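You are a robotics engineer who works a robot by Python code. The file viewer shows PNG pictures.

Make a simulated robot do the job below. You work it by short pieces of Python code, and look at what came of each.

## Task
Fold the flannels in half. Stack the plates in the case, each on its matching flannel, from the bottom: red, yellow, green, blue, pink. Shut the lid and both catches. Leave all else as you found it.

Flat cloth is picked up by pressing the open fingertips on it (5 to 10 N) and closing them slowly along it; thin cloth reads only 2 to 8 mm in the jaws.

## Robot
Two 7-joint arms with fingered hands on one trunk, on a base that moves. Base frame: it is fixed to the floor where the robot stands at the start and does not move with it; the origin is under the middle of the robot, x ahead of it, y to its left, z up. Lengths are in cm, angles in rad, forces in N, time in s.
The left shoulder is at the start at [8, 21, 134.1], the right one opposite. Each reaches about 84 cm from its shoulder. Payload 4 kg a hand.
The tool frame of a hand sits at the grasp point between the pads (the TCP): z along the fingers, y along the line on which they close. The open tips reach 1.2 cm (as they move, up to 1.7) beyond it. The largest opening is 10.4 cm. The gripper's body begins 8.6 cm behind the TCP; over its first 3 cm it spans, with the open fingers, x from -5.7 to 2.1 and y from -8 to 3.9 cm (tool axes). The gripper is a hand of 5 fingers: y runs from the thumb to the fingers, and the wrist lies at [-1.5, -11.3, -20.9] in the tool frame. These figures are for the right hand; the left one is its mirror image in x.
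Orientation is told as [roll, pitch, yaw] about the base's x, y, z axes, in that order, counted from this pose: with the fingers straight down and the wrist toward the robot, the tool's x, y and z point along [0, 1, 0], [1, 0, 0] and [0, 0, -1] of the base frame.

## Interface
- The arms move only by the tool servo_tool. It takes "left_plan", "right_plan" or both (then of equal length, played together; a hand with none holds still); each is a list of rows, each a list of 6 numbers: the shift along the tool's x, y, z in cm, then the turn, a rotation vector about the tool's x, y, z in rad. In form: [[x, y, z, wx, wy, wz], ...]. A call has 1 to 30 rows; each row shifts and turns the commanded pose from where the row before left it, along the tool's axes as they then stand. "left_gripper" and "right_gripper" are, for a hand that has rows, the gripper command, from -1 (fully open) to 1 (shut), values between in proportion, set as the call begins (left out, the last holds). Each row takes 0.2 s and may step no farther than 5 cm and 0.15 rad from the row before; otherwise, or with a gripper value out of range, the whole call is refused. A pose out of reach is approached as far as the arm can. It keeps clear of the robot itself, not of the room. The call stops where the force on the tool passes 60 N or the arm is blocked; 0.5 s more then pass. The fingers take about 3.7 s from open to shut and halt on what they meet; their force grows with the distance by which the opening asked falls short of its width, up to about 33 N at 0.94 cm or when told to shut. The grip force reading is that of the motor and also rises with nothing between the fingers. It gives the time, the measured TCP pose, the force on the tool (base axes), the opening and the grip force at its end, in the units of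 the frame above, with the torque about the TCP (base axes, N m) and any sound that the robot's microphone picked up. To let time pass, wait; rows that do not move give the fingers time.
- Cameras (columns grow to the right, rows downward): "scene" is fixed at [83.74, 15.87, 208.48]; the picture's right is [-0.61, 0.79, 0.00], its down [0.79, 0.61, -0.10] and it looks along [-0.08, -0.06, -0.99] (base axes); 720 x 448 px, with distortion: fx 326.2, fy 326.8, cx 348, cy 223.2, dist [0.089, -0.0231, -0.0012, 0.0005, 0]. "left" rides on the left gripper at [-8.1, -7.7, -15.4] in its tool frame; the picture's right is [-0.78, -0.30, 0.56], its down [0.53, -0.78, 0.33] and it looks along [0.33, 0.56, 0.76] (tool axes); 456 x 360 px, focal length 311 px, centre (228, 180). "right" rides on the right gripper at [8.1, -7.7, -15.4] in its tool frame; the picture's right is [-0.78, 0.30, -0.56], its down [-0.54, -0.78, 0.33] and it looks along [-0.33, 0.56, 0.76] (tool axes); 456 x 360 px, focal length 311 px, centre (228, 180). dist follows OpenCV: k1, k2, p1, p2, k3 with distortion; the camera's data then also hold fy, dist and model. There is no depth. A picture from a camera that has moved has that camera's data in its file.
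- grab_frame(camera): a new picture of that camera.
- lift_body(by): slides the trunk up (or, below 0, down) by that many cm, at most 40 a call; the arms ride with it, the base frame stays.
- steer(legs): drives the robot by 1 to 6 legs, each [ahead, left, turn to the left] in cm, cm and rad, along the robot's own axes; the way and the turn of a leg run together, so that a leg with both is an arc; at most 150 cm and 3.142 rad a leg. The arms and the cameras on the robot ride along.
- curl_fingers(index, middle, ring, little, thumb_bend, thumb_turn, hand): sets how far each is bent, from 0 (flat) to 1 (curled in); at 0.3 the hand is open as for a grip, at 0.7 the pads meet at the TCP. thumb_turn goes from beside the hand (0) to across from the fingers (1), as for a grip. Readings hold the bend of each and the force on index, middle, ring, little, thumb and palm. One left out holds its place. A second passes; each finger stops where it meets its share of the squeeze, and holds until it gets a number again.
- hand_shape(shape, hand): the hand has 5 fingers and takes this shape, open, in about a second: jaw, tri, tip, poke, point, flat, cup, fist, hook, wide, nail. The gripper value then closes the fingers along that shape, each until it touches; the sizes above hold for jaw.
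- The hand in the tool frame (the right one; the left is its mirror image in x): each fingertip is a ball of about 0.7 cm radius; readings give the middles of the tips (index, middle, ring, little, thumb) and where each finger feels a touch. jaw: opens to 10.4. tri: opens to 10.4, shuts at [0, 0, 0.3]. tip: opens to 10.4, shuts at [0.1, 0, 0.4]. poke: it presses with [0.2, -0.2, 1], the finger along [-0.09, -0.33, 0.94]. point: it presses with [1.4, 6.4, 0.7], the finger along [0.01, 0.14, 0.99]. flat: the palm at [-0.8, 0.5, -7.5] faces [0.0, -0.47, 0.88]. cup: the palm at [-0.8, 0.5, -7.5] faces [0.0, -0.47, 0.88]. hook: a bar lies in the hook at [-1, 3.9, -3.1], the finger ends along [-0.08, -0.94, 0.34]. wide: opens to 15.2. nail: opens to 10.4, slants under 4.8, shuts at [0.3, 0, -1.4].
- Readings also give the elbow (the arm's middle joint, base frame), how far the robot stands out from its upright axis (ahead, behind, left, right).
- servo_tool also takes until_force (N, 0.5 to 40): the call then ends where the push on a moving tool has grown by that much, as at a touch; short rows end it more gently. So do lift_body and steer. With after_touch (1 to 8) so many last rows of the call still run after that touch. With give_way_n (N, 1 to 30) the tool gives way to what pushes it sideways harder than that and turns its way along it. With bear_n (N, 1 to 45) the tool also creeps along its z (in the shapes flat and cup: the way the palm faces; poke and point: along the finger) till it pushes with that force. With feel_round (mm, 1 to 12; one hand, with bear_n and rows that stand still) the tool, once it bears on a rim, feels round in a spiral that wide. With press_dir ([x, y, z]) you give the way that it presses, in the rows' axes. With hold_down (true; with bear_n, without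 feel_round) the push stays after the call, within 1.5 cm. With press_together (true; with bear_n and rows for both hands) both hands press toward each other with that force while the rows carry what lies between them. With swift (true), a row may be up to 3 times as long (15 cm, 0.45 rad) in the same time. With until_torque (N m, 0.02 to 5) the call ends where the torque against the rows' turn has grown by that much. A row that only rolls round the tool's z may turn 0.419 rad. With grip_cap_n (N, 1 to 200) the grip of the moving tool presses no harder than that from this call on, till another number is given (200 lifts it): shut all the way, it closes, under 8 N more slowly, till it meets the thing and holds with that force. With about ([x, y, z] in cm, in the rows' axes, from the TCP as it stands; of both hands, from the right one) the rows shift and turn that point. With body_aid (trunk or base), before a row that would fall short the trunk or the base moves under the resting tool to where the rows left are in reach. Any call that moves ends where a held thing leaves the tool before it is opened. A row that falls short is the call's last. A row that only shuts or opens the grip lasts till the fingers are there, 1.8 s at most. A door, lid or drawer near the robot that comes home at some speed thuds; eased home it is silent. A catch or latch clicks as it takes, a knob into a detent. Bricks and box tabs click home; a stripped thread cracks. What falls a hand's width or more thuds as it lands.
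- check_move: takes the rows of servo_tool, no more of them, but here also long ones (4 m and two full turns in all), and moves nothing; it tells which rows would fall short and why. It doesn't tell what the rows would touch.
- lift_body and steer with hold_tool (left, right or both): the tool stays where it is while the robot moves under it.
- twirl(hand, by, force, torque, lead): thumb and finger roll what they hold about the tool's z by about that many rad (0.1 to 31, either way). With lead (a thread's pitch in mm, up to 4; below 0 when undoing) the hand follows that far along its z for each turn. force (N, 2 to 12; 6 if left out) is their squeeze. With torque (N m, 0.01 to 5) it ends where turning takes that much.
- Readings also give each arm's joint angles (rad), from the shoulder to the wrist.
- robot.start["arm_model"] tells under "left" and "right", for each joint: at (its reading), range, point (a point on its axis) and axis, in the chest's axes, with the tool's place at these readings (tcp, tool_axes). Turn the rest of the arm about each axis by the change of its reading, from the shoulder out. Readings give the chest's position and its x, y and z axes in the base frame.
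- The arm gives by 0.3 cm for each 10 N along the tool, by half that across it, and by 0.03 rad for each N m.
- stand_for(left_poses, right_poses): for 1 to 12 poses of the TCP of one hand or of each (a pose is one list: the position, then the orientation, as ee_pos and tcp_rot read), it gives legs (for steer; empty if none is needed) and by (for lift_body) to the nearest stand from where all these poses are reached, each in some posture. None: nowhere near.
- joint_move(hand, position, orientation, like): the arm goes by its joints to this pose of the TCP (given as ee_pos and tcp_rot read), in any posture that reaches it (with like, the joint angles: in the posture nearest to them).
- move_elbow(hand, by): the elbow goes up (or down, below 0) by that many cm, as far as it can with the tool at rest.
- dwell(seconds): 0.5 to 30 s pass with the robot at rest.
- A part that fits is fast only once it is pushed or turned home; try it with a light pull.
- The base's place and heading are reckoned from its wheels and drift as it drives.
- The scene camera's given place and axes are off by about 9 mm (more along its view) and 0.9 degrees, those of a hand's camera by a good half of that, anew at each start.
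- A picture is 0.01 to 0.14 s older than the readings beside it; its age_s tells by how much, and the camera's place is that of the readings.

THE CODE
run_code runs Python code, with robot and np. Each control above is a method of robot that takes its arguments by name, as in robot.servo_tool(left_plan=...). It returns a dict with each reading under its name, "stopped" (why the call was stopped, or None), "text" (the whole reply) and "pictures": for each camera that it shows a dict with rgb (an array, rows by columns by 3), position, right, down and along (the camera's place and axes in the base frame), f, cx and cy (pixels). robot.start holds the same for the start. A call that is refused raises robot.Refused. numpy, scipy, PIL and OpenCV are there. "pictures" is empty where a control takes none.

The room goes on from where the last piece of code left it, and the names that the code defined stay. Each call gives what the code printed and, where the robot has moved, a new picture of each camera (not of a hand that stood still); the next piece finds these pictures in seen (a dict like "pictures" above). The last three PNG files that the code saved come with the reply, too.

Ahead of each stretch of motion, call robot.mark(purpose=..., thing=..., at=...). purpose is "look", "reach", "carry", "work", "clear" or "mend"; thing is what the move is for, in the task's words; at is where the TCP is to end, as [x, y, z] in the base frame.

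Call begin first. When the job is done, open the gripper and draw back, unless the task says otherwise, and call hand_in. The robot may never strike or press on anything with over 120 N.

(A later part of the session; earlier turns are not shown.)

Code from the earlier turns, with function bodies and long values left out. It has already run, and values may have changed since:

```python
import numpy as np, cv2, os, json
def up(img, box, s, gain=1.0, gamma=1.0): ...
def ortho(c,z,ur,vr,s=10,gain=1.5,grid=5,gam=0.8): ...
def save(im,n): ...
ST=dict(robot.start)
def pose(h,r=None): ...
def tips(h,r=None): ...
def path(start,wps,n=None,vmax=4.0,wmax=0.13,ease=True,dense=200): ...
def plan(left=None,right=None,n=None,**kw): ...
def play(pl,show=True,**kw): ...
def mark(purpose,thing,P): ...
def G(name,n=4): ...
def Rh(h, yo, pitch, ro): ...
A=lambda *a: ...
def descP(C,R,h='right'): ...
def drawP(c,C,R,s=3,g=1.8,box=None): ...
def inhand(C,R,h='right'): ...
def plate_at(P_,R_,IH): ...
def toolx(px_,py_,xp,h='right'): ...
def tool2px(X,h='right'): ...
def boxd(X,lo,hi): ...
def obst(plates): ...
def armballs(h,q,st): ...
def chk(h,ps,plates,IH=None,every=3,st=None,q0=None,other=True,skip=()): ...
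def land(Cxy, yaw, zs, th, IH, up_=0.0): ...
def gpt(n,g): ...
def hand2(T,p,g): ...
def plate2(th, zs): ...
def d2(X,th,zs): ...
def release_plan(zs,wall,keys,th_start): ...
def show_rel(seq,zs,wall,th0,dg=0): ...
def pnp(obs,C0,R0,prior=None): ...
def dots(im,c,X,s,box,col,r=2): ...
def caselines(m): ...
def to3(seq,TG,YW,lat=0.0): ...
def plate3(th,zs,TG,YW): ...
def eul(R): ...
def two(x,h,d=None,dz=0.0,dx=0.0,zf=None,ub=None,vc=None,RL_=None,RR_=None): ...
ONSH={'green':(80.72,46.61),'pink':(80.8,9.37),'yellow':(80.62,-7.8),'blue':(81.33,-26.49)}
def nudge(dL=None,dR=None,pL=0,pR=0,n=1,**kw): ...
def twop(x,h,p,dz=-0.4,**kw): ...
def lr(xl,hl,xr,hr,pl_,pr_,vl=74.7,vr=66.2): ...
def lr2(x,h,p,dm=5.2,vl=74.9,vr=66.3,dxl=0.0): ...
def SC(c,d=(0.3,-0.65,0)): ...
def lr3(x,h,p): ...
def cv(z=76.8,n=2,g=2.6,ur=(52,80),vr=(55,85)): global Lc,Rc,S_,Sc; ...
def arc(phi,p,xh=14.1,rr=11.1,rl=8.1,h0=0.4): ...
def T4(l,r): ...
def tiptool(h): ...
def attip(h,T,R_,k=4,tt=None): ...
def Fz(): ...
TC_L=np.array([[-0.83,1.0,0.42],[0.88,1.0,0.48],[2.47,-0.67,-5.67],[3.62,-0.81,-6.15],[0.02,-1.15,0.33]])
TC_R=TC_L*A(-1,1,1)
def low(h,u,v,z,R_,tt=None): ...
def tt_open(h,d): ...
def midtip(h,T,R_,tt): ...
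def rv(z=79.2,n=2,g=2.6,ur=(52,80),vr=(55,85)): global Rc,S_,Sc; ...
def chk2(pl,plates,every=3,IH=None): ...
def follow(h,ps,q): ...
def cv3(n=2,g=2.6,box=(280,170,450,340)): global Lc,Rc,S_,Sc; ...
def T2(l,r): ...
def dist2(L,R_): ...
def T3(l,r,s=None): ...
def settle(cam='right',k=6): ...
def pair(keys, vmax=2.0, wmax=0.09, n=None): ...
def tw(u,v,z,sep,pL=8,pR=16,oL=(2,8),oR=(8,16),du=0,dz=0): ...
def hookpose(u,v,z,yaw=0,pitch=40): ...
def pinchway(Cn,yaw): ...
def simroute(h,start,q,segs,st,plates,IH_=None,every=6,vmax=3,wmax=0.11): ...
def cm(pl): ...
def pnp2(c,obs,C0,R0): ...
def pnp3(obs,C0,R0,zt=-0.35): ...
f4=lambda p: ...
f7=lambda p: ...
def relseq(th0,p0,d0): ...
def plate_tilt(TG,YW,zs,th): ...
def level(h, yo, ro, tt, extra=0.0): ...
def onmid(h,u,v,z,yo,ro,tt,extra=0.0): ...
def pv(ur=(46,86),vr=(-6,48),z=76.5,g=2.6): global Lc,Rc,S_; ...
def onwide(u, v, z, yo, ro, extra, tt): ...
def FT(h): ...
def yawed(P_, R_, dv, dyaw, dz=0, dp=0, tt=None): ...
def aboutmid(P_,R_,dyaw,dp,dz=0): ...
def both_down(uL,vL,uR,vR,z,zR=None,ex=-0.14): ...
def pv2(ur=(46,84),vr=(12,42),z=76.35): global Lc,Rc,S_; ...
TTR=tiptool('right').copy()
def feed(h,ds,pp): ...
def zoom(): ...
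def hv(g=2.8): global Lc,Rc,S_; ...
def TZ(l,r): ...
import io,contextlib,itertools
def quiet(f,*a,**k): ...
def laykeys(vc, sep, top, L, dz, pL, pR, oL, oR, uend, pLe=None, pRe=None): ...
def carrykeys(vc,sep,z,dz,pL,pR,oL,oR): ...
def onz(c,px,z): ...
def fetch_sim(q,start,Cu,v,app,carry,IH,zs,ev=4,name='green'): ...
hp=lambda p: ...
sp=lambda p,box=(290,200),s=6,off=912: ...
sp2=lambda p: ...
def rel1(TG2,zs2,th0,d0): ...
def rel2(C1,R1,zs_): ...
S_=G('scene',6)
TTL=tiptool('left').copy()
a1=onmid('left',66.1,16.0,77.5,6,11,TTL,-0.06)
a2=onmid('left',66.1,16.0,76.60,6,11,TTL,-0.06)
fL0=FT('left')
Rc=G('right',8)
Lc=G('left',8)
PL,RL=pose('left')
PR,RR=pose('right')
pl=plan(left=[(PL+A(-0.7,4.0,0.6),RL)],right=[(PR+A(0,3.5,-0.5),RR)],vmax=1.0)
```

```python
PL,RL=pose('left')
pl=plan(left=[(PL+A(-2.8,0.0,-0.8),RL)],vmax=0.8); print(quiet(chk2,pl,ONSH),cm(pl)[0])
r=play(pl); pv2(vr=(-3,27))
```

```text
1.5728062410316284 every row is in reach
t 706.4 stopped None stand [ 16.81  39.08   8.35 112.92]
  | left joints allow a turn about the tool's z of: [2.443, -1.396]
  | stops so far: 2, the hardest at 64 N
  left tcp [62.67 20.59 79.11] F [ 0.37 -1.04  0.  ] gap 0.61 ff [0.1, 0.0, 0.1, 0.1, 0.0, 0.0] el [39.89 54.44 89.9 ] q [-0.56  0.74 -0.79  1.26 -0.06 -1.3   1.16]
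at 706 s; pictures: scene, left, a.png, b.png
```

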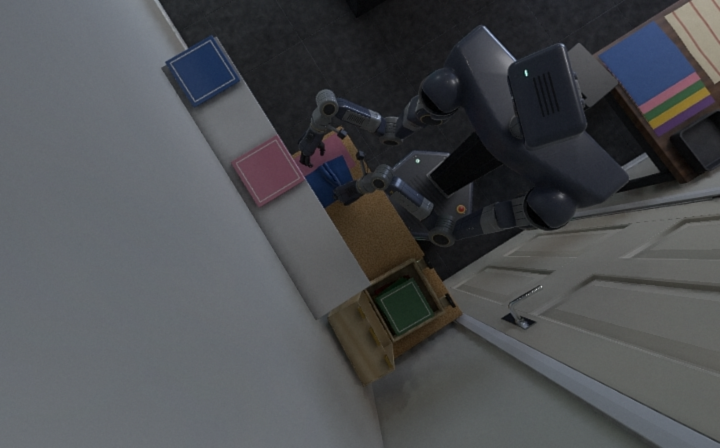

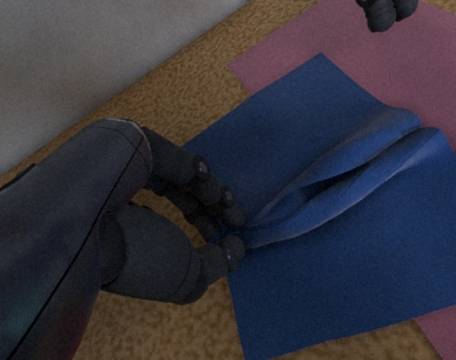

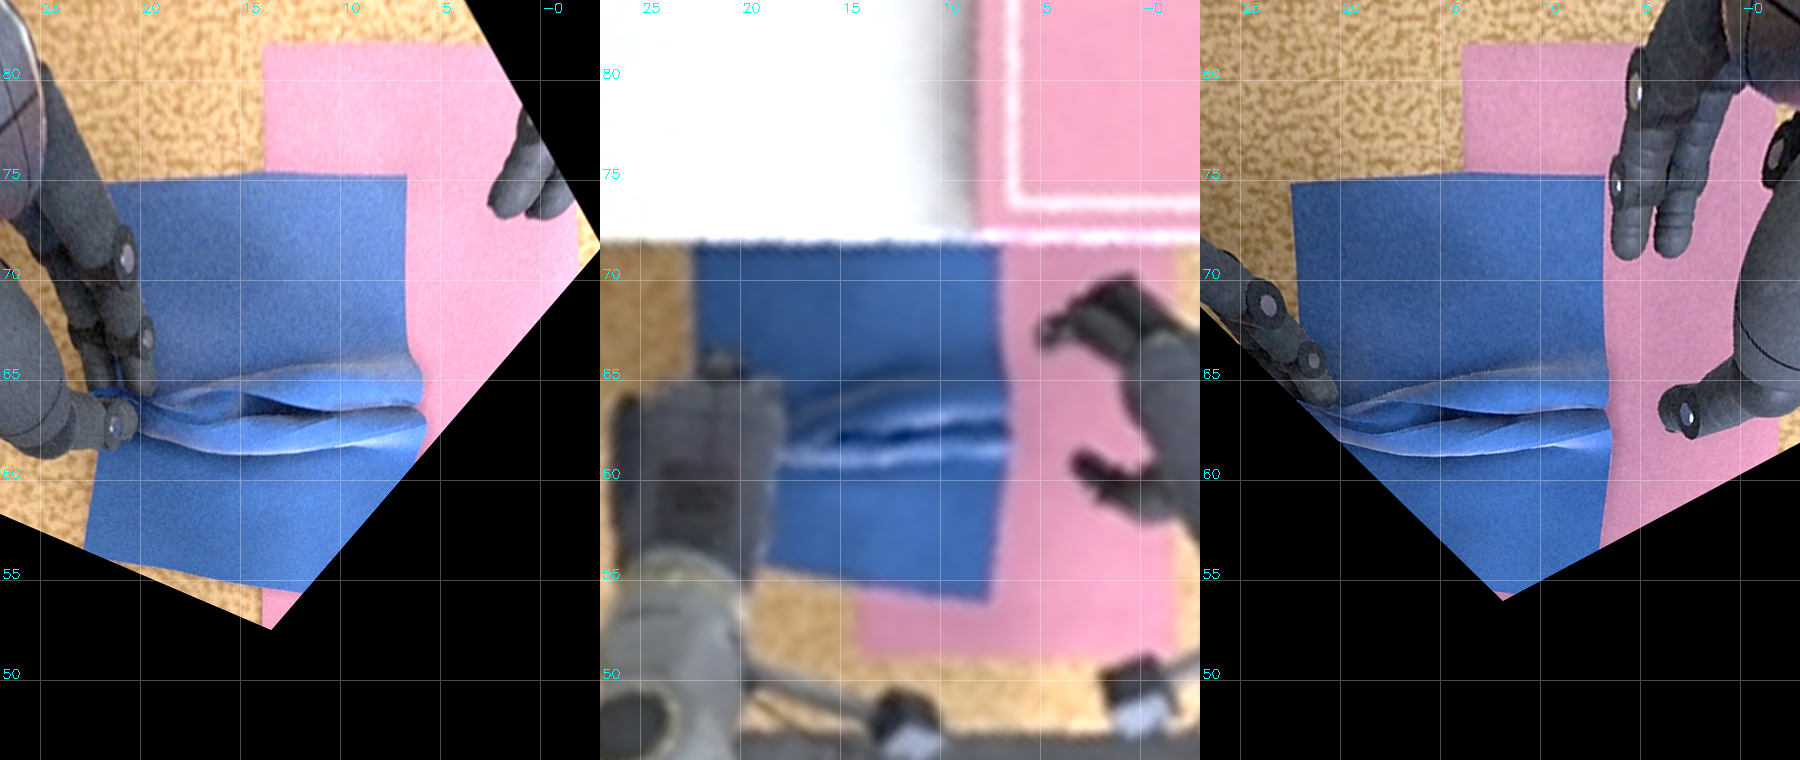

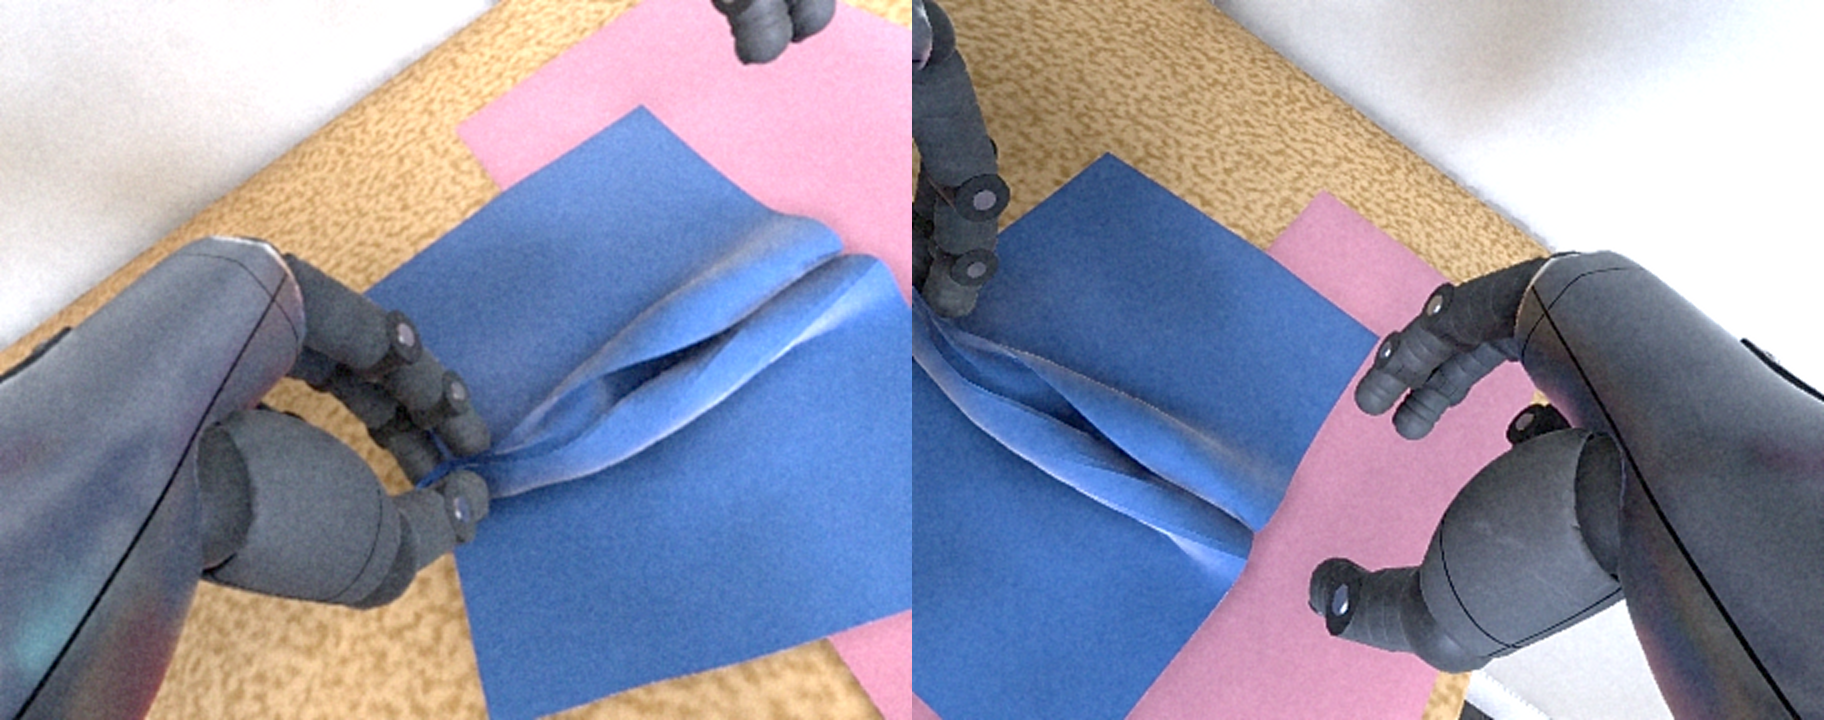

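```python
PL,RL=pose('left'); PR,RR=pose('right')
pl=plan(left=[(PL+A(1.6,-0.7,0.2),RL),(PL+A(3.0,-2.4,0.1),RL)],right=[(PR+A(0,-1.0,0),RR)],vmax=0.9); print(quiet(chk2,pl,ONSH),cm(pl)[0])
r=play(pl); pv2(vr=(-3,27))
```

```text
1.5396638630425201 every row is in reach
t 708.1 stopped None stand [ 16.81  39.08   8.35 112.92]
  | left joints allow a turn about the tool's z of: [1.92, -1.047]
  | right joints allow a turn about the tool's z of: [1.92, -2.793]
  | stops so far: 2, the hardest at 64 N
  left tcp [65.64 18.18 79.3 ] F [ 0.55 -3.63  2.4 ] gap 0.61 ff [0.0, 0.1, 0.0, 0.0, 0.1, 0.0] el [41.51 52.05 92.1 ] q [-0.63  0.85 -0.76  1.07 -0.01 -1.22  1.16]
  right tcp [64.64  4.02 82.6 ] F [-0.26  0.44 -1.1 ] gap 4.6 ff [0.0, 0.0, 0.1, 0.1, 0.0, 0.1] el [34.25 12.04 84.5 ] q [ 0.97  0.39 -0.1   1.74  0.71 -1.71 -0.58]
at 708 s; pictures: scene, right, left, a.png, b.png
```

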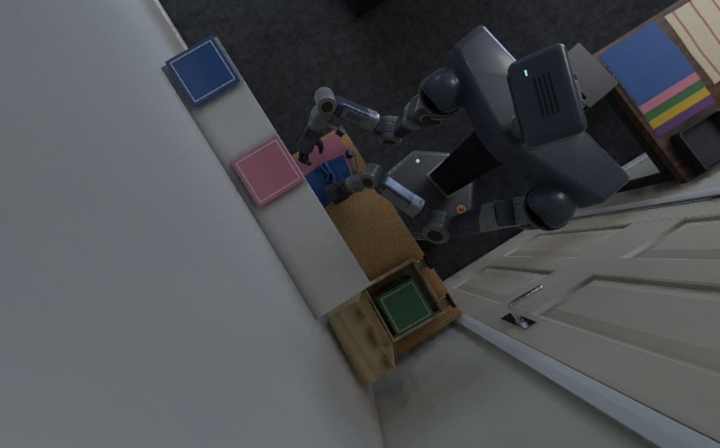

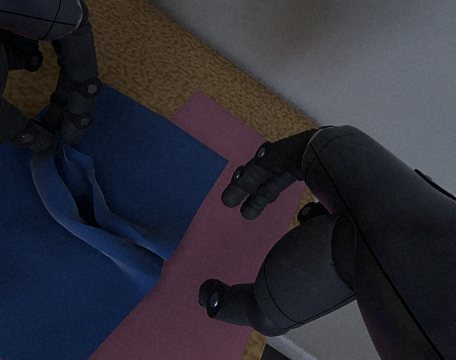

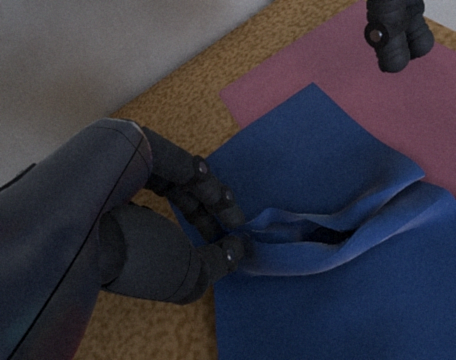

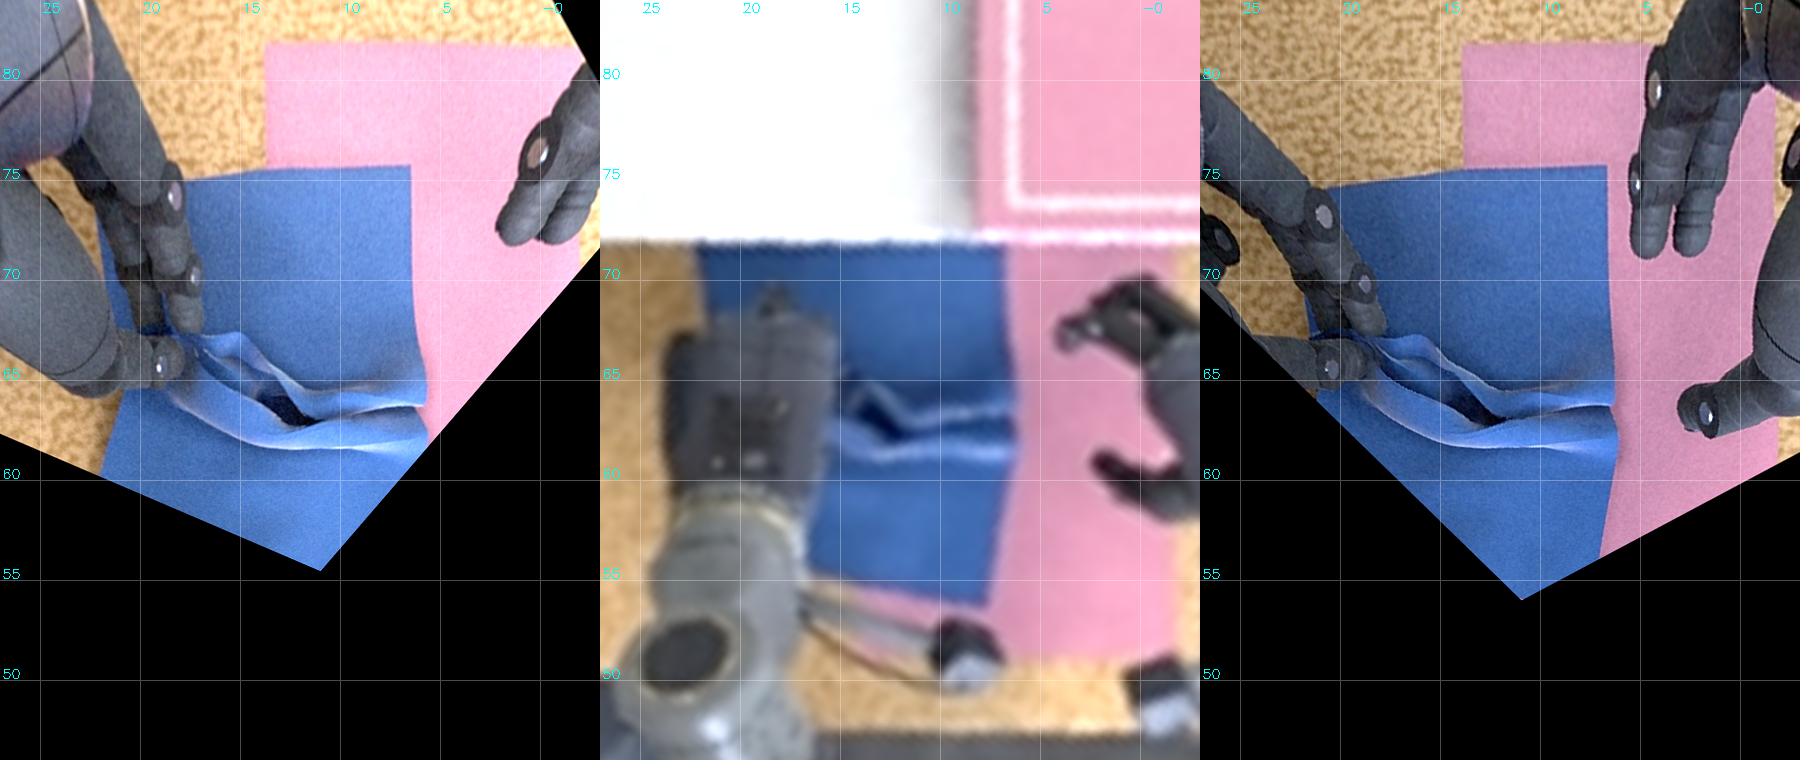

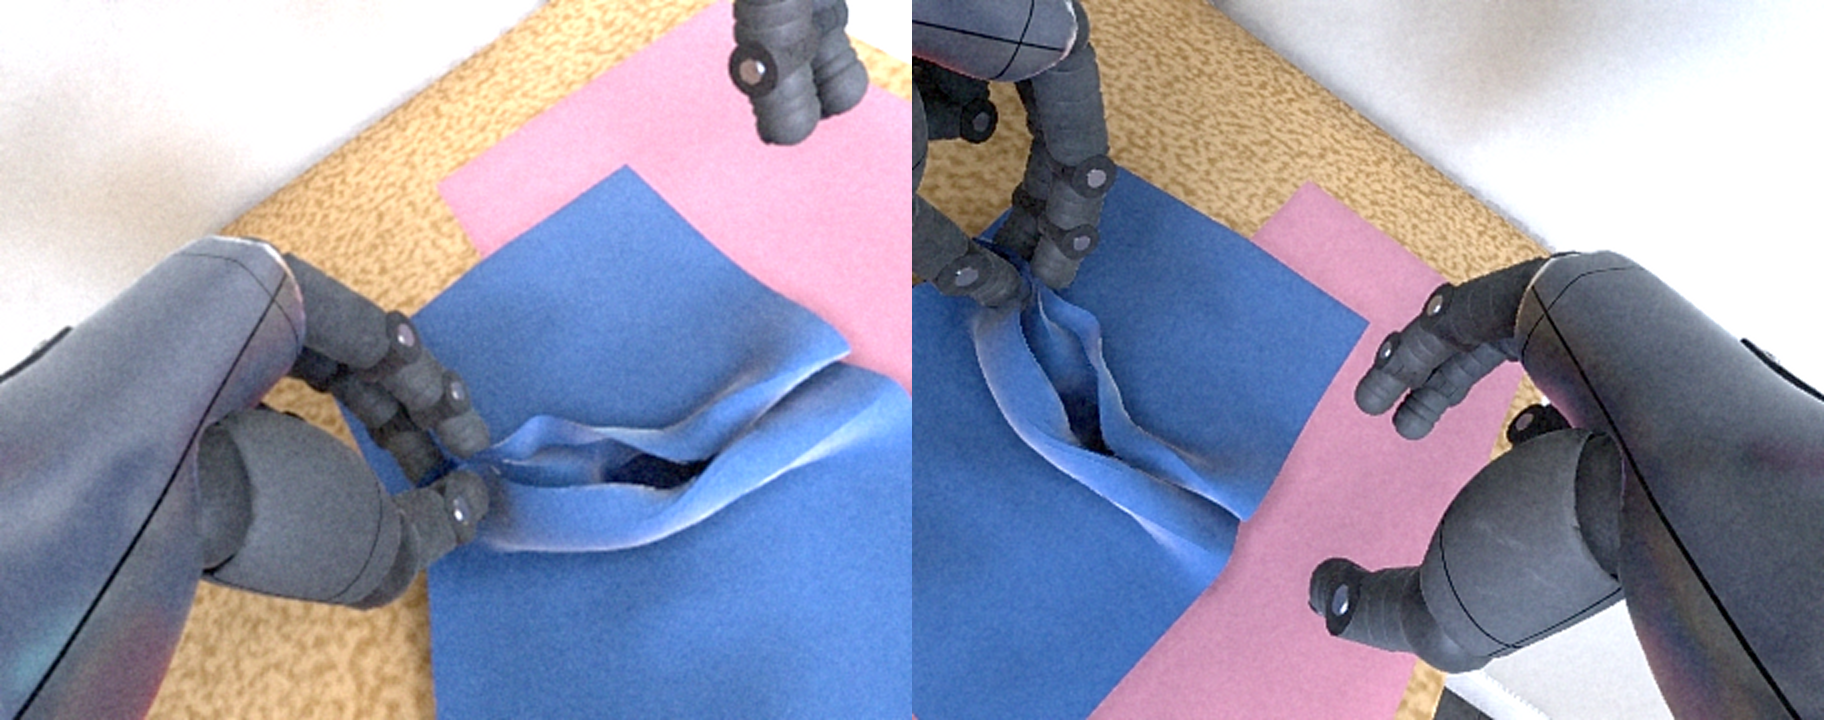

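```python
print(TC_L,TC_R)
def press(h,u,v,z,yo,p,ro,tt):
    R_=Rh(h,yo,p,ro); d=tt[[0,1,4]]@R_.T; k=d[:,2].argmin(); return (A(u,v,z)-d[k],R_)
for oL,oR in (((10,10,6),(15,0,10)),((20,14,8),(20,-6,12)),((25,18,10),(10,-8,15))):
    a0=press('left',72,16.5,80,*oL,TC_L); a1=press('left',72,16.5,76.8,*oL,TC_L); a2=press('left',78.3,16.8,76.8,*oL,TC_L); a3=press('left',78.3,24,76.8,*oL,TC_L)
    b0=press('right',58,16.5,80,*oR,TC_R); b1=press('right',58,16.5,76.8,*oR,TC_R); b2=press('right',54,16.8,76.8,*oR,TC_R); b3=press('right',54,24,76.8,*oR,TC_R)
    PL,RL=pose('left'); PR,RR=pose('right')
    pl=plan(left=[(A(66,21,82),RL),a0],right=[(A(58,5,82),b0[1]),b0],vmax=3)
    for k in ((a1,b1),(a2,b2),(a3,b3)):
        n=3; pl={'left':pl['left']+path(pl['left'][-1],[k[0]],n=n,ease=False),'right':pl['right']+path(pl['right'][-1],[k[1]],n=n,ease=False)}
    print(oL,oR,cm(pl)[0]); import re
    buf=io.StringIO()
    with contextlib.redirect_stdout(buf): chk2(pl,ONSH,1)
    print('\n'.join(buf.getvalue().split('\n')[::2]))
```

```text
[[-0.83  1.    0.42]
 [ 0.88  1.    0.48]
 [ 2.47 -0.67 -5.67]
 [ 3.62 -0.81 -6.15]
 [ 0.02 -1.15  0.33]] [[ 0.83  1.    0.42]
 [-0.88  1.    0.48]
 [-2.47 -0.67 -5.67]
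 [-3.62 -0.81 -6.15]
 [-0.02 -1.15  0.33]]
(10, 10, 6) (15, 0, 10) left hand would fall short: row 15 (row 15: joint 4 at its end (1 is at the shoulder); short by 0.4 cm and 0.0 rad; another posture of the arm reaches the last pose; with body_aid the robot looks for a place from which the rows are in reach)
 0  l [65.6 18.7 79.7] q[-0.6  0.9 -0.7  1.   0.  -1.2  1.1] 2.1 table#8 r [63.7  4.  82.5] q[ 1.   0.4 -0.1  1.7  0.7 -1.7 -0.6] 5.0 table#11 | apart 4.1
 2  l [65.9 20.9 81.9] q[-0.6  0.8 -0.7  1.2  0.  -1.3  1.1] 4.3 table#8 r [59.1  4.5 82.2] q[ 1.   0.3 -0.1  1.8  0.7 -1.8 -0.7] 4.5 table#8 | apart 6.9
 4  l [68.9 19.8 81.7] q[-0.6  0.9 -0.8  1.   0.  -1.2  1. ] 4.2 table#8 r [57.1  8.8 81.4] q[ 1.   0.2 -0.1  2.   0.7 -1.8 -0.6] 3.7 table#8 | apart 6.1
 6  l [71.7 17.7 81. ] q[-0.7  1.  -0.8  0.8  0.  -1.   1. ] 3.5 table#8 r [56.9 14.1 80.9] q[ 0.9  0.1 -0.2  2.1  0.6 -1.8 -0.6] 3.1 table#8 | apart 2.0
 8  l [73.1 16.3 80.5] q[-0.7  1.1 -0.7  0.6  0.  -1.   1. ] 3.1 table#8 r [56.8 17.  80.6] q[ 0.9  0.  -0.2  2.1  0.5 -1.7 -0.5] 2.9 table#8 | apart 2.0
10  l [73.1 16.3 78.4] q[-0.7  1.1 -0.8  0.6  0.  -0.9  1.1] 0.9 table#8 r [56.8 17.  78.5] q[ 0.9 -0.  -0.2  2.1  0.5 -1.6 -0.5] 0.8 table#8 | apart 2.0
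12  l [75.2 16.4 77.3] q[-0.8  1.1 -0.7  0.4  0.  -0.8  1. ] -0.1 table#8 r [55.5 17.1 77.4] q[ 0.9 -0.1 -0.2  2.1  0.5 -1.6 -0.6] -0.3 table#8 | apart 4.2
14  l [79.4 16.6 77.3] q[-0.8  1.2 -1.   0.3  0.3 -0.7  1.1] ERR -0.1 table#8 r [52.8 17.3 77.4] q[ 0.9 -0.2 -0.2  2.2  0.5 -1.6 -0.7] -0.3 table#8 | apart 9.1
16  l [79.4 21.4 77.3] q[-0.6  1.2 -1.   0.4  0.3 -0.7  1. ] -0.1 table#8 r [52.8 22.1 77.4] q[ 0.8 -0.3 -0.3  2.2  0.4 -1.5 -0.6] -0.3 table#8 | apart 9.3

(20, 14, 8) (20, -6, 12) every row is in reach
 0  l [65.6 18.7 79.7] q[-0.6  0.9 -0.7  1.1  0.  -1.2  1.1] 2.1 table#8 r [63.7  4.  82.5] q[ 1.   0.4 -0.1  1.7  0.7 -1.7 -0.6] 5.0 table#8 | apart 4.2
 2  l [66. 21. 82.] q[-0.6  0.8 -0.7  1.2  0.  -1.3  1.1] 4.4 table#8 r [59.   4.6 82.2] q[ 1.   0.4 -0.1  1.8  0.7 -1.9 -0.7] 4.3 table#8 | apart 7.0
 4  l [68.6 19.9 81.8] q[-0.5  0.9 -0.8  1.1  0.  -1.1  1. ] 4.2 table#8 r [57.2  8.6 81.4] q[ 1.   0.3 -0.2  1.9  0.7 -1.9 -0.6] 3.4 table#8 | apart 5.3
 6  l [71.5 17.6 81.1] q[-0.6  0.9 -0.8  0.9  0.1 -0.9  0.9] 3.6 table#11 r [56.9 13.9 81. ] q[ 0.9  0.2 -0.2  2.   0.6 -1.9 -0.5] 2.9 table#8 | apart 2.2
 8  l [73.  16.2 80.6] q[-0.6  1.  -0.8  0.8  0.1 -0.8  0.9] 3.1 table#11 r [56.9 16.9 80.8] q[ 0.9  0.1 -0.3  2.   0.6 -1.8 -0.5] 2.7 table#8 | apart -0.2
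10  l [73.  16.2 78.5] q[-0.6  1.  -0.8  0.7  0.1 -0.8  0.9] 1.0 table#11 r [56.9 16.9 78.6] q[ 0.9  0.1 -0.3  2.   0.5 -1.8 -0.5] 0.6 table#8 | apart -0.2
12  l [75.1 16.3 77.4] q[-0.7  1.  -0.8  0.6  0.1 -0.7  0.9] -0.1 table#11 r [55.5 17.  77.6] q[ 0.9  0.  -0.3  2.   0.5 -1.8 -0.6] -0.5 table#8 | apart 1.8
14  l [79.3 16.5 77.4] q[-0.8  1.2 -0.7  0.1  0.3 -0.5  0.7] -0.1 table#11 r [52.9 17.2 77.6] q[ 0.9 -0.1 -0.2  2.1  0.5 -1.8 -0.6] -0.5 table#8 | apart 7.3
16  l [79.3 21.3 77.4] q[-0.6  1.  -0.7  0.5  0.3 -0.6  0.7] -0.1 table#11 r [52.9 22.  77.6] q[ 0.8 -0.1 -0.3  2.2  0.4 -1.7 -0.5] -0.5 table#8 | apart 7.3

(25, 18, 10) (10, -8, 15) every row is in reach
 0  l [65.6 18.7 79.8] q[-0.6  0.9 -0.7  1.1  0.  -1.2  1.1] 2.2 table#8 r [63.7  4.  82.5] q[ 1.   0.4 -0.1  1.7  0.7 -1.7 -0.6] 4.9 table#8 | apart 4.2
 2  l [66.1 21.  82. ] q[-0.5  0.8 -0.7  1.2  0.  -1.3  1.1] 4.4 table#8 r [59.   4.6 82.2] q[ 1.   0.4 -0.1  1.8  0.7 -1.9 -0.5] 4.2 table#8 | apart 6.5
 4  l [68.2 20.2 81.8] q[-0.5  0.8 -0.8  1.1  0.  -1.1  0.9] 4.3 table#8 r [57.3  8.7 81.5] q[ 1.   0.3 -0.1  1.9  0.6 -1.9 -0.5] 3.3 table#8 | apart 4.5
 6  l [71.4 17.8 81.2] q[-0.5  0.9 -0.8  1.   0.1 -0.8  0.8] 3.6 table#11 r [57.  14.1 81. ] q[ 0.9  0.2 -0.2  2.   0.6 -1.9 -0.3] 2.8 table#8 | apart 3.5
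 8  l [72.9 16.1 80.7] q[-0.6  0.9 -0.8  0.8  0.2 -0.7  0.8] 3.1 table#11 r [57.  17.1 80.8] q[ 0.8  0.1 -0.3  2.1  0.5 -1.8 -0.3] 2.6 table#8 | apart 0.5
10  l [72.9 16.1 78.5] q[-0.6  0.9 -0.8  0.8  0.1 -0.6  0.8] 1.0 table#11 r [57.  17.1 78.7] q[ 0.8  0.1 -0.3  2.   0.5 -1.8 -0.3] 0.5 table#8 | apart 0.5
12  l [75.  16.2 77.5] q[-0.6  1.  -0.8  0.6  0.2 -0.6  0.8] -0.1 table#11 r [55.7 17.2 77.6] q[ 0.9  0.  -0.2  2.1  0.5 -1.7 -0.4] -0.6 table#8 | apart 1.8
14  l [79.2 16.4 77.5] q[-0.7  1.1 -0.8  0.3  0.4 -0.4  0.5] -0.1 table#11 r [53.  17.4 77.6] q[ 0.9 -0.1 -0.2  2.1  0.5 -1.8 -0.4] -0.6 table#8 | apart 6.9
16  l [79.2 21.2 77.5] q[-0.5  1.  -0.8  0.6  0.4 -0.5  0.5] -0.1 table#11 r [53.  22.2 77.6] q[ 0.8 -0.2 -0.3  2.2  0.4 -1.7 -0.3] -0.6 table#8 | apart 6.9
at 708 s; pictures: scene
```

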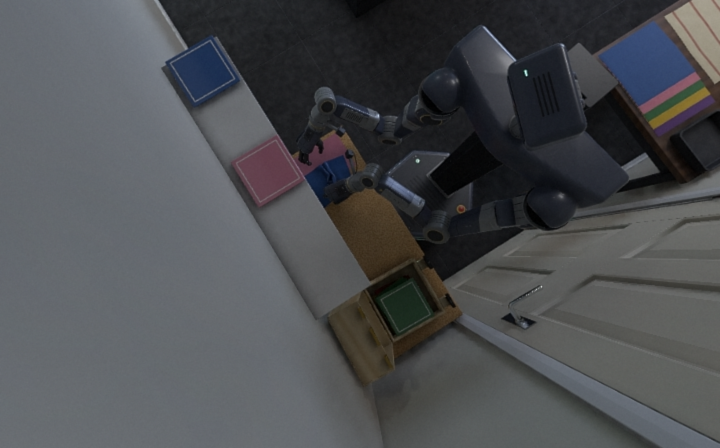

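```python
for oL,oR in (((10,6,18),(22,10,14)),((15,4,22),(28,12,16))):
    a0=press('left',58.3,17,80,*oL,TC_L); a1=press('left',58.3,17,76.8,*oL,TC_L); a2=press('left',54,17.3,76.8,*oL,TC_L); a3=press('left',54,25,76.8,*oL,TC_L)
    b0=press('right',72,16.5,80,*oR,TC_R); b1=press('right',72,16.5,76.8,*oR,TC_R); b2=press('right',78,16.8,76.8,*oR,TC_R); b3=press('right',78,24.5,76.8,*oR,TC_R)
    PL,RL=pose('left'); PR,RR=pose('right')
    pl=plan(left=[(A(64,21,82),RL),a0],right=[(A(71,6,82),b0[1]),b0],vmax=3)
    for k in ((a1,b1),(a2,b2),(a3,b3)):
        n=3; pl={'left':pl['left']+path(pl['left'][-1],[k[0]],n=n,ease=False),'right':pl['right']+path(pl['right'][-1],[k[1]],n=n,ease=False)}
    print(oL,oR,cm(pl)[0])
    buf=io.StringIO()
    with contextlib.redirect_stdout(buf): chk2(pl,ONSH,1)
    print('\n'.join(buf.getvalue().split('\n')[::2]))
```

```text
(10, 6, 18) (22, 10, 14) every row is in reach
 0  l [65.5 18.7 79.7] q[-0.6  0.9 -0.8  1.1  0.  -1.2  1.1] 2.1 table#8 r [65.5  4.1 82.5] q[ 1.   0.4 -0.1  1.7  0.7 -1.7 -0.6] 4.9 table#11 | apart 4.1
 2  l [64.5 20.8 81.8] q[-0.6  0.8 -0.8  1.2  0.  -1.3  1.1] 4.2 table#8 r [69.8  5.1 82.2] q[ 0.9  0.5 -0.1  1.5  0.8 -1.6 -0.7] 4.4 table#11 | apart 7.3
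 4  l [61.2 20.1 81.8] q[-0.5  0.7 -0.8  1.3 -0.  -1.3  1.1] 4.2 table#8 r [72.2  9.1 81.5] q[ 0.8  0.5 -0.1  1.4  0.8 -1.5 -0.7] 3.6 table#11 | apart 8.3
 6  l [58.4 17.9 81.1] q[-0.6  0.7 -0.8  1.4 -0.  -1.3  1.2] 3.4 table#8 r [72.9 14.1 80.8] q[ 0.7  0.5 -0.2  1.5  0.8 -1.5 -0.6] 2.9 table#11 | apart 4.3
 8  l [57.1 16.5 80.6] q[-0.6  0.7 -0.8  1.3 -0.1 -1.2  1.2] 2.9 table#8 r [73.  16.8 80.5] q[ 0.7  0.4 -0.2  1.5  0.8 -1.4 -0.6] 2.6 table#11 | apart 2.3
10  l [57.1 16.5 78.5] q[-0.6  0.7 -0.8  1.3 -0.1 -1.2  1.2] 0.8 table#8 r [73.  16.8 78.4] q[ 0.7  0.4 -0.2  1.5  0.8 -1.4 -0.6] 0.5 table#11 | apart 1.5
12  l [55.7 16.6 77.4] q[-0.6  0.6 -0.8  1.3 -0.1 -1.2  1.3] -0.3 table#8 r [75.  16.9 77.3] q[ 0.7  0.4 -0.2  1.4  0.8 -1.3 -0.6] -0.6 table#11 | apart 1.1
14  l [52.8 16.8 77.4] q[-0.6  0.6 -0.8  1.4 -0.2 -1.2  1.3] -0.3 table#8 r [79.  17.1 77.3] q[ 0.6  0.6 -0.2  1.2  0.8 -1.3 -0.6] -0.6 table#11 | apart -1.2
16  l [52.8 21.9 77.4] q[-0.5  0.4 -0.9  1.6 -0.2 -1.2  1.2] -0.3 table#8 r [79.  22.3 77.3] q[ 0.5  0.5 -0.3  1.3  0.7 -1.2 -0.5] -0.6 table#11 | apart 1.4

(15, 4, 22) (28, 12, 16) every row is in reach
 0  l [65.5 18.7 79.7] q[-0.6  0.9 -0.8  1.1  0.  -1.2  1.1] 2.1 table#8 r [65.6  4.1 82.6] q[ 1.   0.4 -0.1  1.7  0.7 -1.7 -0.6] 4.9 table#11 | apart 4.4
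 2  l [64.5 20.8 81.8] q[-0.6  0.8 -0.8  1.2  0.  -1.3  1.1] 4.2 table#8 r [69.8  5.1 82.2] q[ 0.9  0.6 -0.1  1.4  0.9 -1.7 -0.8] 4.4 table#11 | apart 8.7
 4  l [61.3 20.2 81.9] q[-0.5  0.7 -0.8  1.4  0.1 -1.3  1.1] 4.2 table#8 r [72.1  8.6 81.6] q[ 0.8  0.6 -0.1  1.3  0.9 -1.6 -0.8] 3.6 table#11 | apart 10.2
 6  l [58.5 18.1 81.2] q[-0.5  0.7 -0.8  1.4  0.1 -1.2  1.1] 3.4 table#8 r [72.9 14.  80.9] q[ 0.8  0.5 -0.2  1.4  0.9 -1.5 -0.7] 2.9 table#11 | apart 7.2
 8  l [57.1 16.7 80.7] q[-0.6  0.7 -0.8  1.4  0.1 -1.2  1.1] 2.9 table#8 r [73.  16.9 80.6] q[ 0.7  0.5 -0.2  1.5  0.9 -1.5 -0.7] 2.6 table#11 | apart 5.3
10  l [57.1 16.7 78.6] q[-0.5  0.6 -0.8  1.3  0.1 -1.1  1.1] 0.8 table#8 r [73.  16.9 78.4] q[ 0.7  0.4 -0.2  1.4  0.9 -1.4 -0.7] 0.4 table#11 | apart 4.4
12  l [55.7 16.8 77.5] q[-0.6  0.6 -0.8  1.4  0.  -1.1  1.1] -0.3 table#8 r [75.  17.  77.4] q[ 0.7  0.5 -0.2  1.3  0.9 -1.4 -0.7] -0.6 table#11 | apart 3.7
14  l [52.8 17.  77.5] q[-0.6  0.5 -0.8  1.4 -0.  -1.1  1.2] -0.3 table#8 r [79.  17.2 77.4] q[ 0.6  0.6 -0.2  1.1  0.9 -1.3 -0.8] -0.6 table#11 | apart 0.1
16  l [52.8 22.1 77.5] q[-0.4  0.4 -0.8  1.6 -0.  -1.1  1. ] -0.3 table#8 r [79.  22.4 77.4] q[ 0.5  0.6 -0.2  1.2  0.9 -1.2 -0.7] -0.6 table#11 | apart 3.1
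at 708 s; pictures: scene
```

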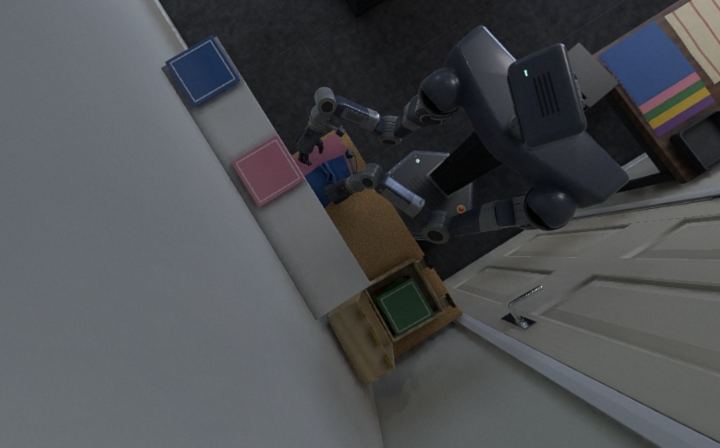

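```python
print(TC_L,TC_R,TTL,TTR)
pv2(ur=(46,86),vr=(-6,34))
```

```text
[[-0.83  1.    0.42]
 [ 0.88  1.    0.48]
 [ 2.47 -0.67 -5.67]
 [ 3.62 -0.81 -6.15]
 [ 0.02 -1.15  0.33]] [[ 0.83  1.    0.42]
 [-0.88  1.    0.48]
 [-2.47 -0.67 -5.67]
 [-3.62 -0.81 -6.15]
 [-0.02 -1.15  0.33]] [[-0.92  3.11  0.47]
 [ 0.9   3.19  0.4 ]
 [ 2.47 -0.68 -5.55]
 [ 3.65 -0.8  -6.11]
 [-0.04 -3.21  0.25]] [[ 0.9   2.95  0.4 ]
 [-0.79  3.15  0.41]
 [-2.5  -0.73 -5.48]
 [-3.62 -0.82 -6.29]
 [-0.07 -3.17  0.16]]
at 708 s; pictures: b.png
```

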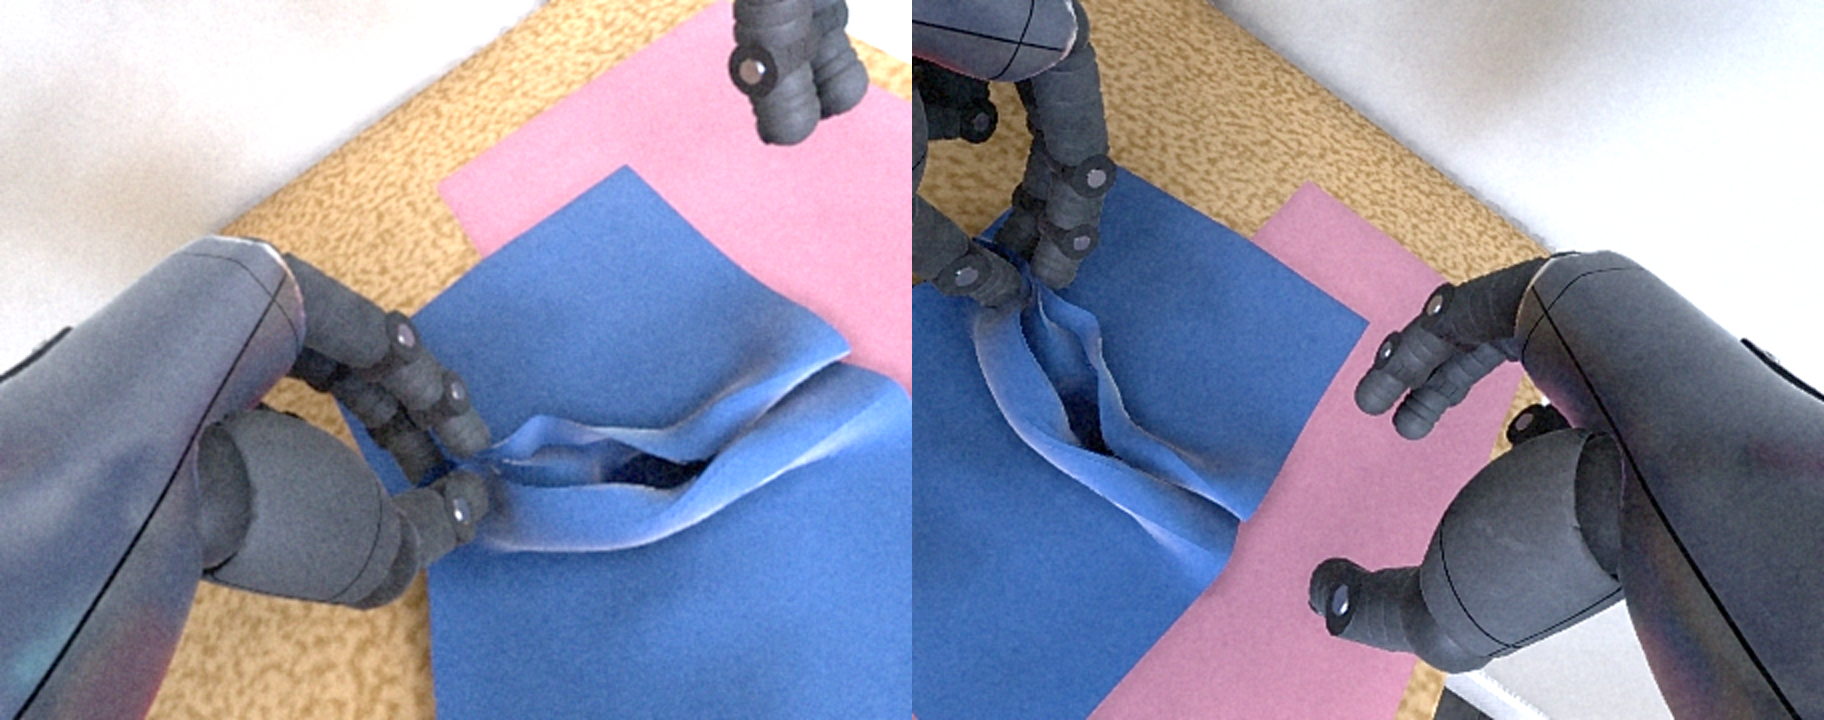

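```python
save(np.hstack([ortho(c,76.35,(46,86),(-6,34),15,2.6) for c in (Lc,S_,Rc)]),'a.png')
print(pose('left')[0],eul(pose('left')[1]) ,pose('right')[0],eul(pose('right')[1]))
print(tips('left'),tips('right'))
print(ST['left_joint angles'],ST['right_joint angles'])
```

```text
[65.64 18.18 79.3 ] [ -5  -5 -11] [64.64  4.02 82.6 ] [10 -4 12]
[[66.28 17.15 79.24]
 [66.49 18.9  78.78]
 [65.07 22.   85.17]
 [64.96 23.28 85.47]
 [64.87 18.15 79.02]] [[67.44  5.36 82.59]
 [67.74  3.8  82.17]
 [64.22  0.35 87.3 ]
 [64.34 -0.9  87.79]
 [61.6   3.5  82.12]]
[-0.627, 0.85, -0.756, 1.068, -0.012, -1.218, 1.157] [0.97, 0.394, -0.101, 1.737, 0.714, -1.712, -0.581]
at 708 s; pictures: a.png
```

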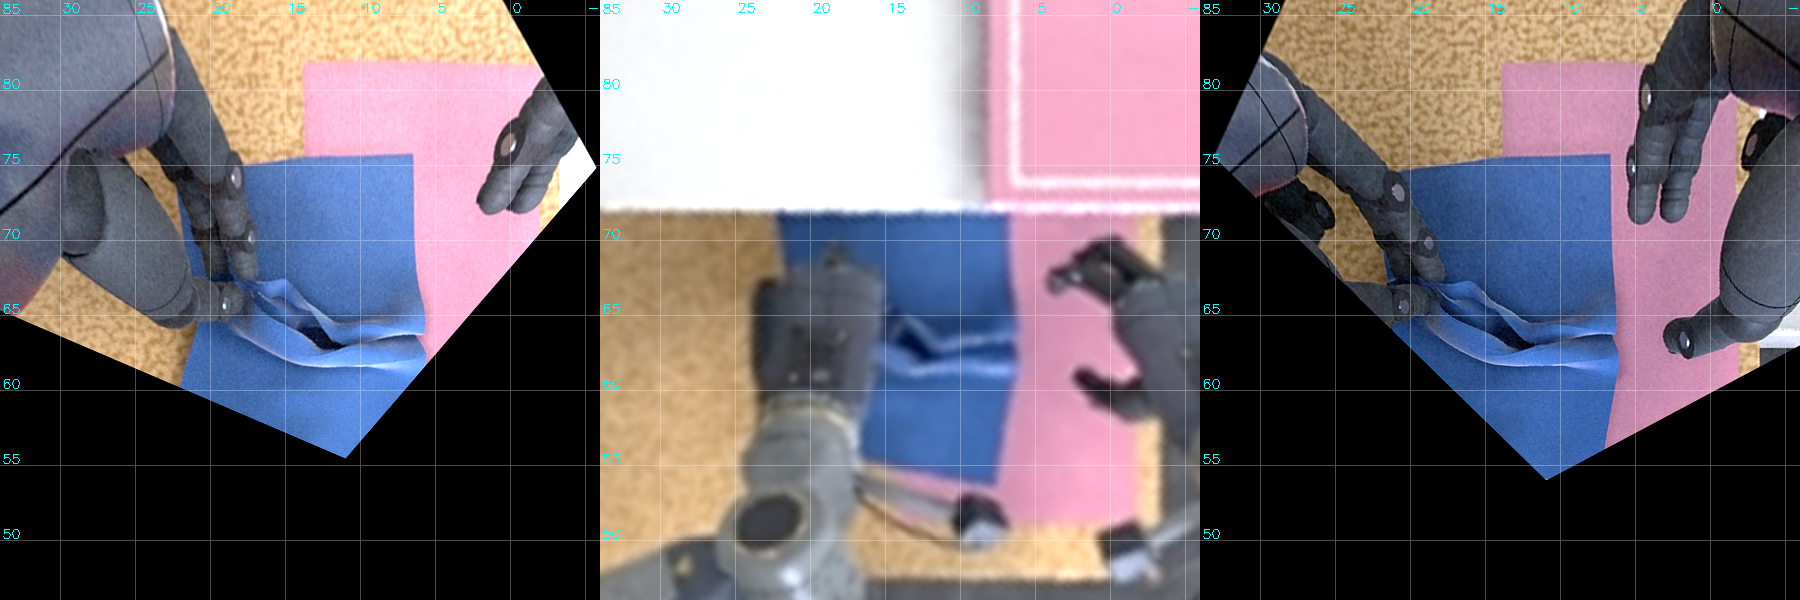

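```python
tt=tiptool('left'); print(tt)
tg=onmid('left',64.8,21.8,76.7,6,11,TTL,-0.03)
print(tg[0],eul(tg[1]))
F0=FT('left'); print(F0)
mark('mend','blue flannel',tg[0])
pl=plan(left=[(tg[0]+A(0.1,-0.5,1.0),tg[1]),tg],vmax=0.9)
print(len(pl['left']),cm(pl))
r=play(pl)
print(FT('left')-F0); print(tips('left'))
pv2(ur=(46,86),vr=(0,30))
```

```text
[[-0.92  0.73  0.31]
 [ 0.89  0.74  0.42]
 [ 2.53 -0.41 -6.54]
 [ 3.71 -0.62 -7.09]
 [-0.06 -0.78  0.23]]
[64.82 21.89 77.12] [ -6  -3 -11]
[ 0.55 -3.63  2.4   0.47  0.25  0.14]
8 ['every row is in reach', 'left fingertips at the last pose, as now bent (base frame): [[68.2, -3.0, 77.0], [69.0, -1.4, 76.6], [68.9, 1.9, 83.1], [69.3, 3.1, 83.3], [67.1, -1.6, 76.9]]']
t 710.2 stopped None stand [ 16.81  39.08   8.35 112.93]
  | left joints allow a turn about the tool's z of: [2.094, -1.222]
  | stops so far: 2, the hardest at 64 N
  left tcp [64.91 21.89 77.32] F [ 1.54 -3.7   5.7 ] gap 0.51 ff [0.0, 1.6, 0.0, 0.0, 0.0, 0.0] el [40.08 55.04 89.8 ] q [-0.52  0.74 -0.76  1.19 -0.01 -1.22  1.09]
[ 0.98 -0.07  3.3  -0.03 -0.09  0.21]
[[65.63 20.98 77.22]
 [65.76 22.6  76.77]
 [64.58 25.71 83.21]
 [64.48 26.99 83.51]
 [64.22 21.81 77.07]]
at 710 s; pictures: scene, left, a.png, b.png
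```

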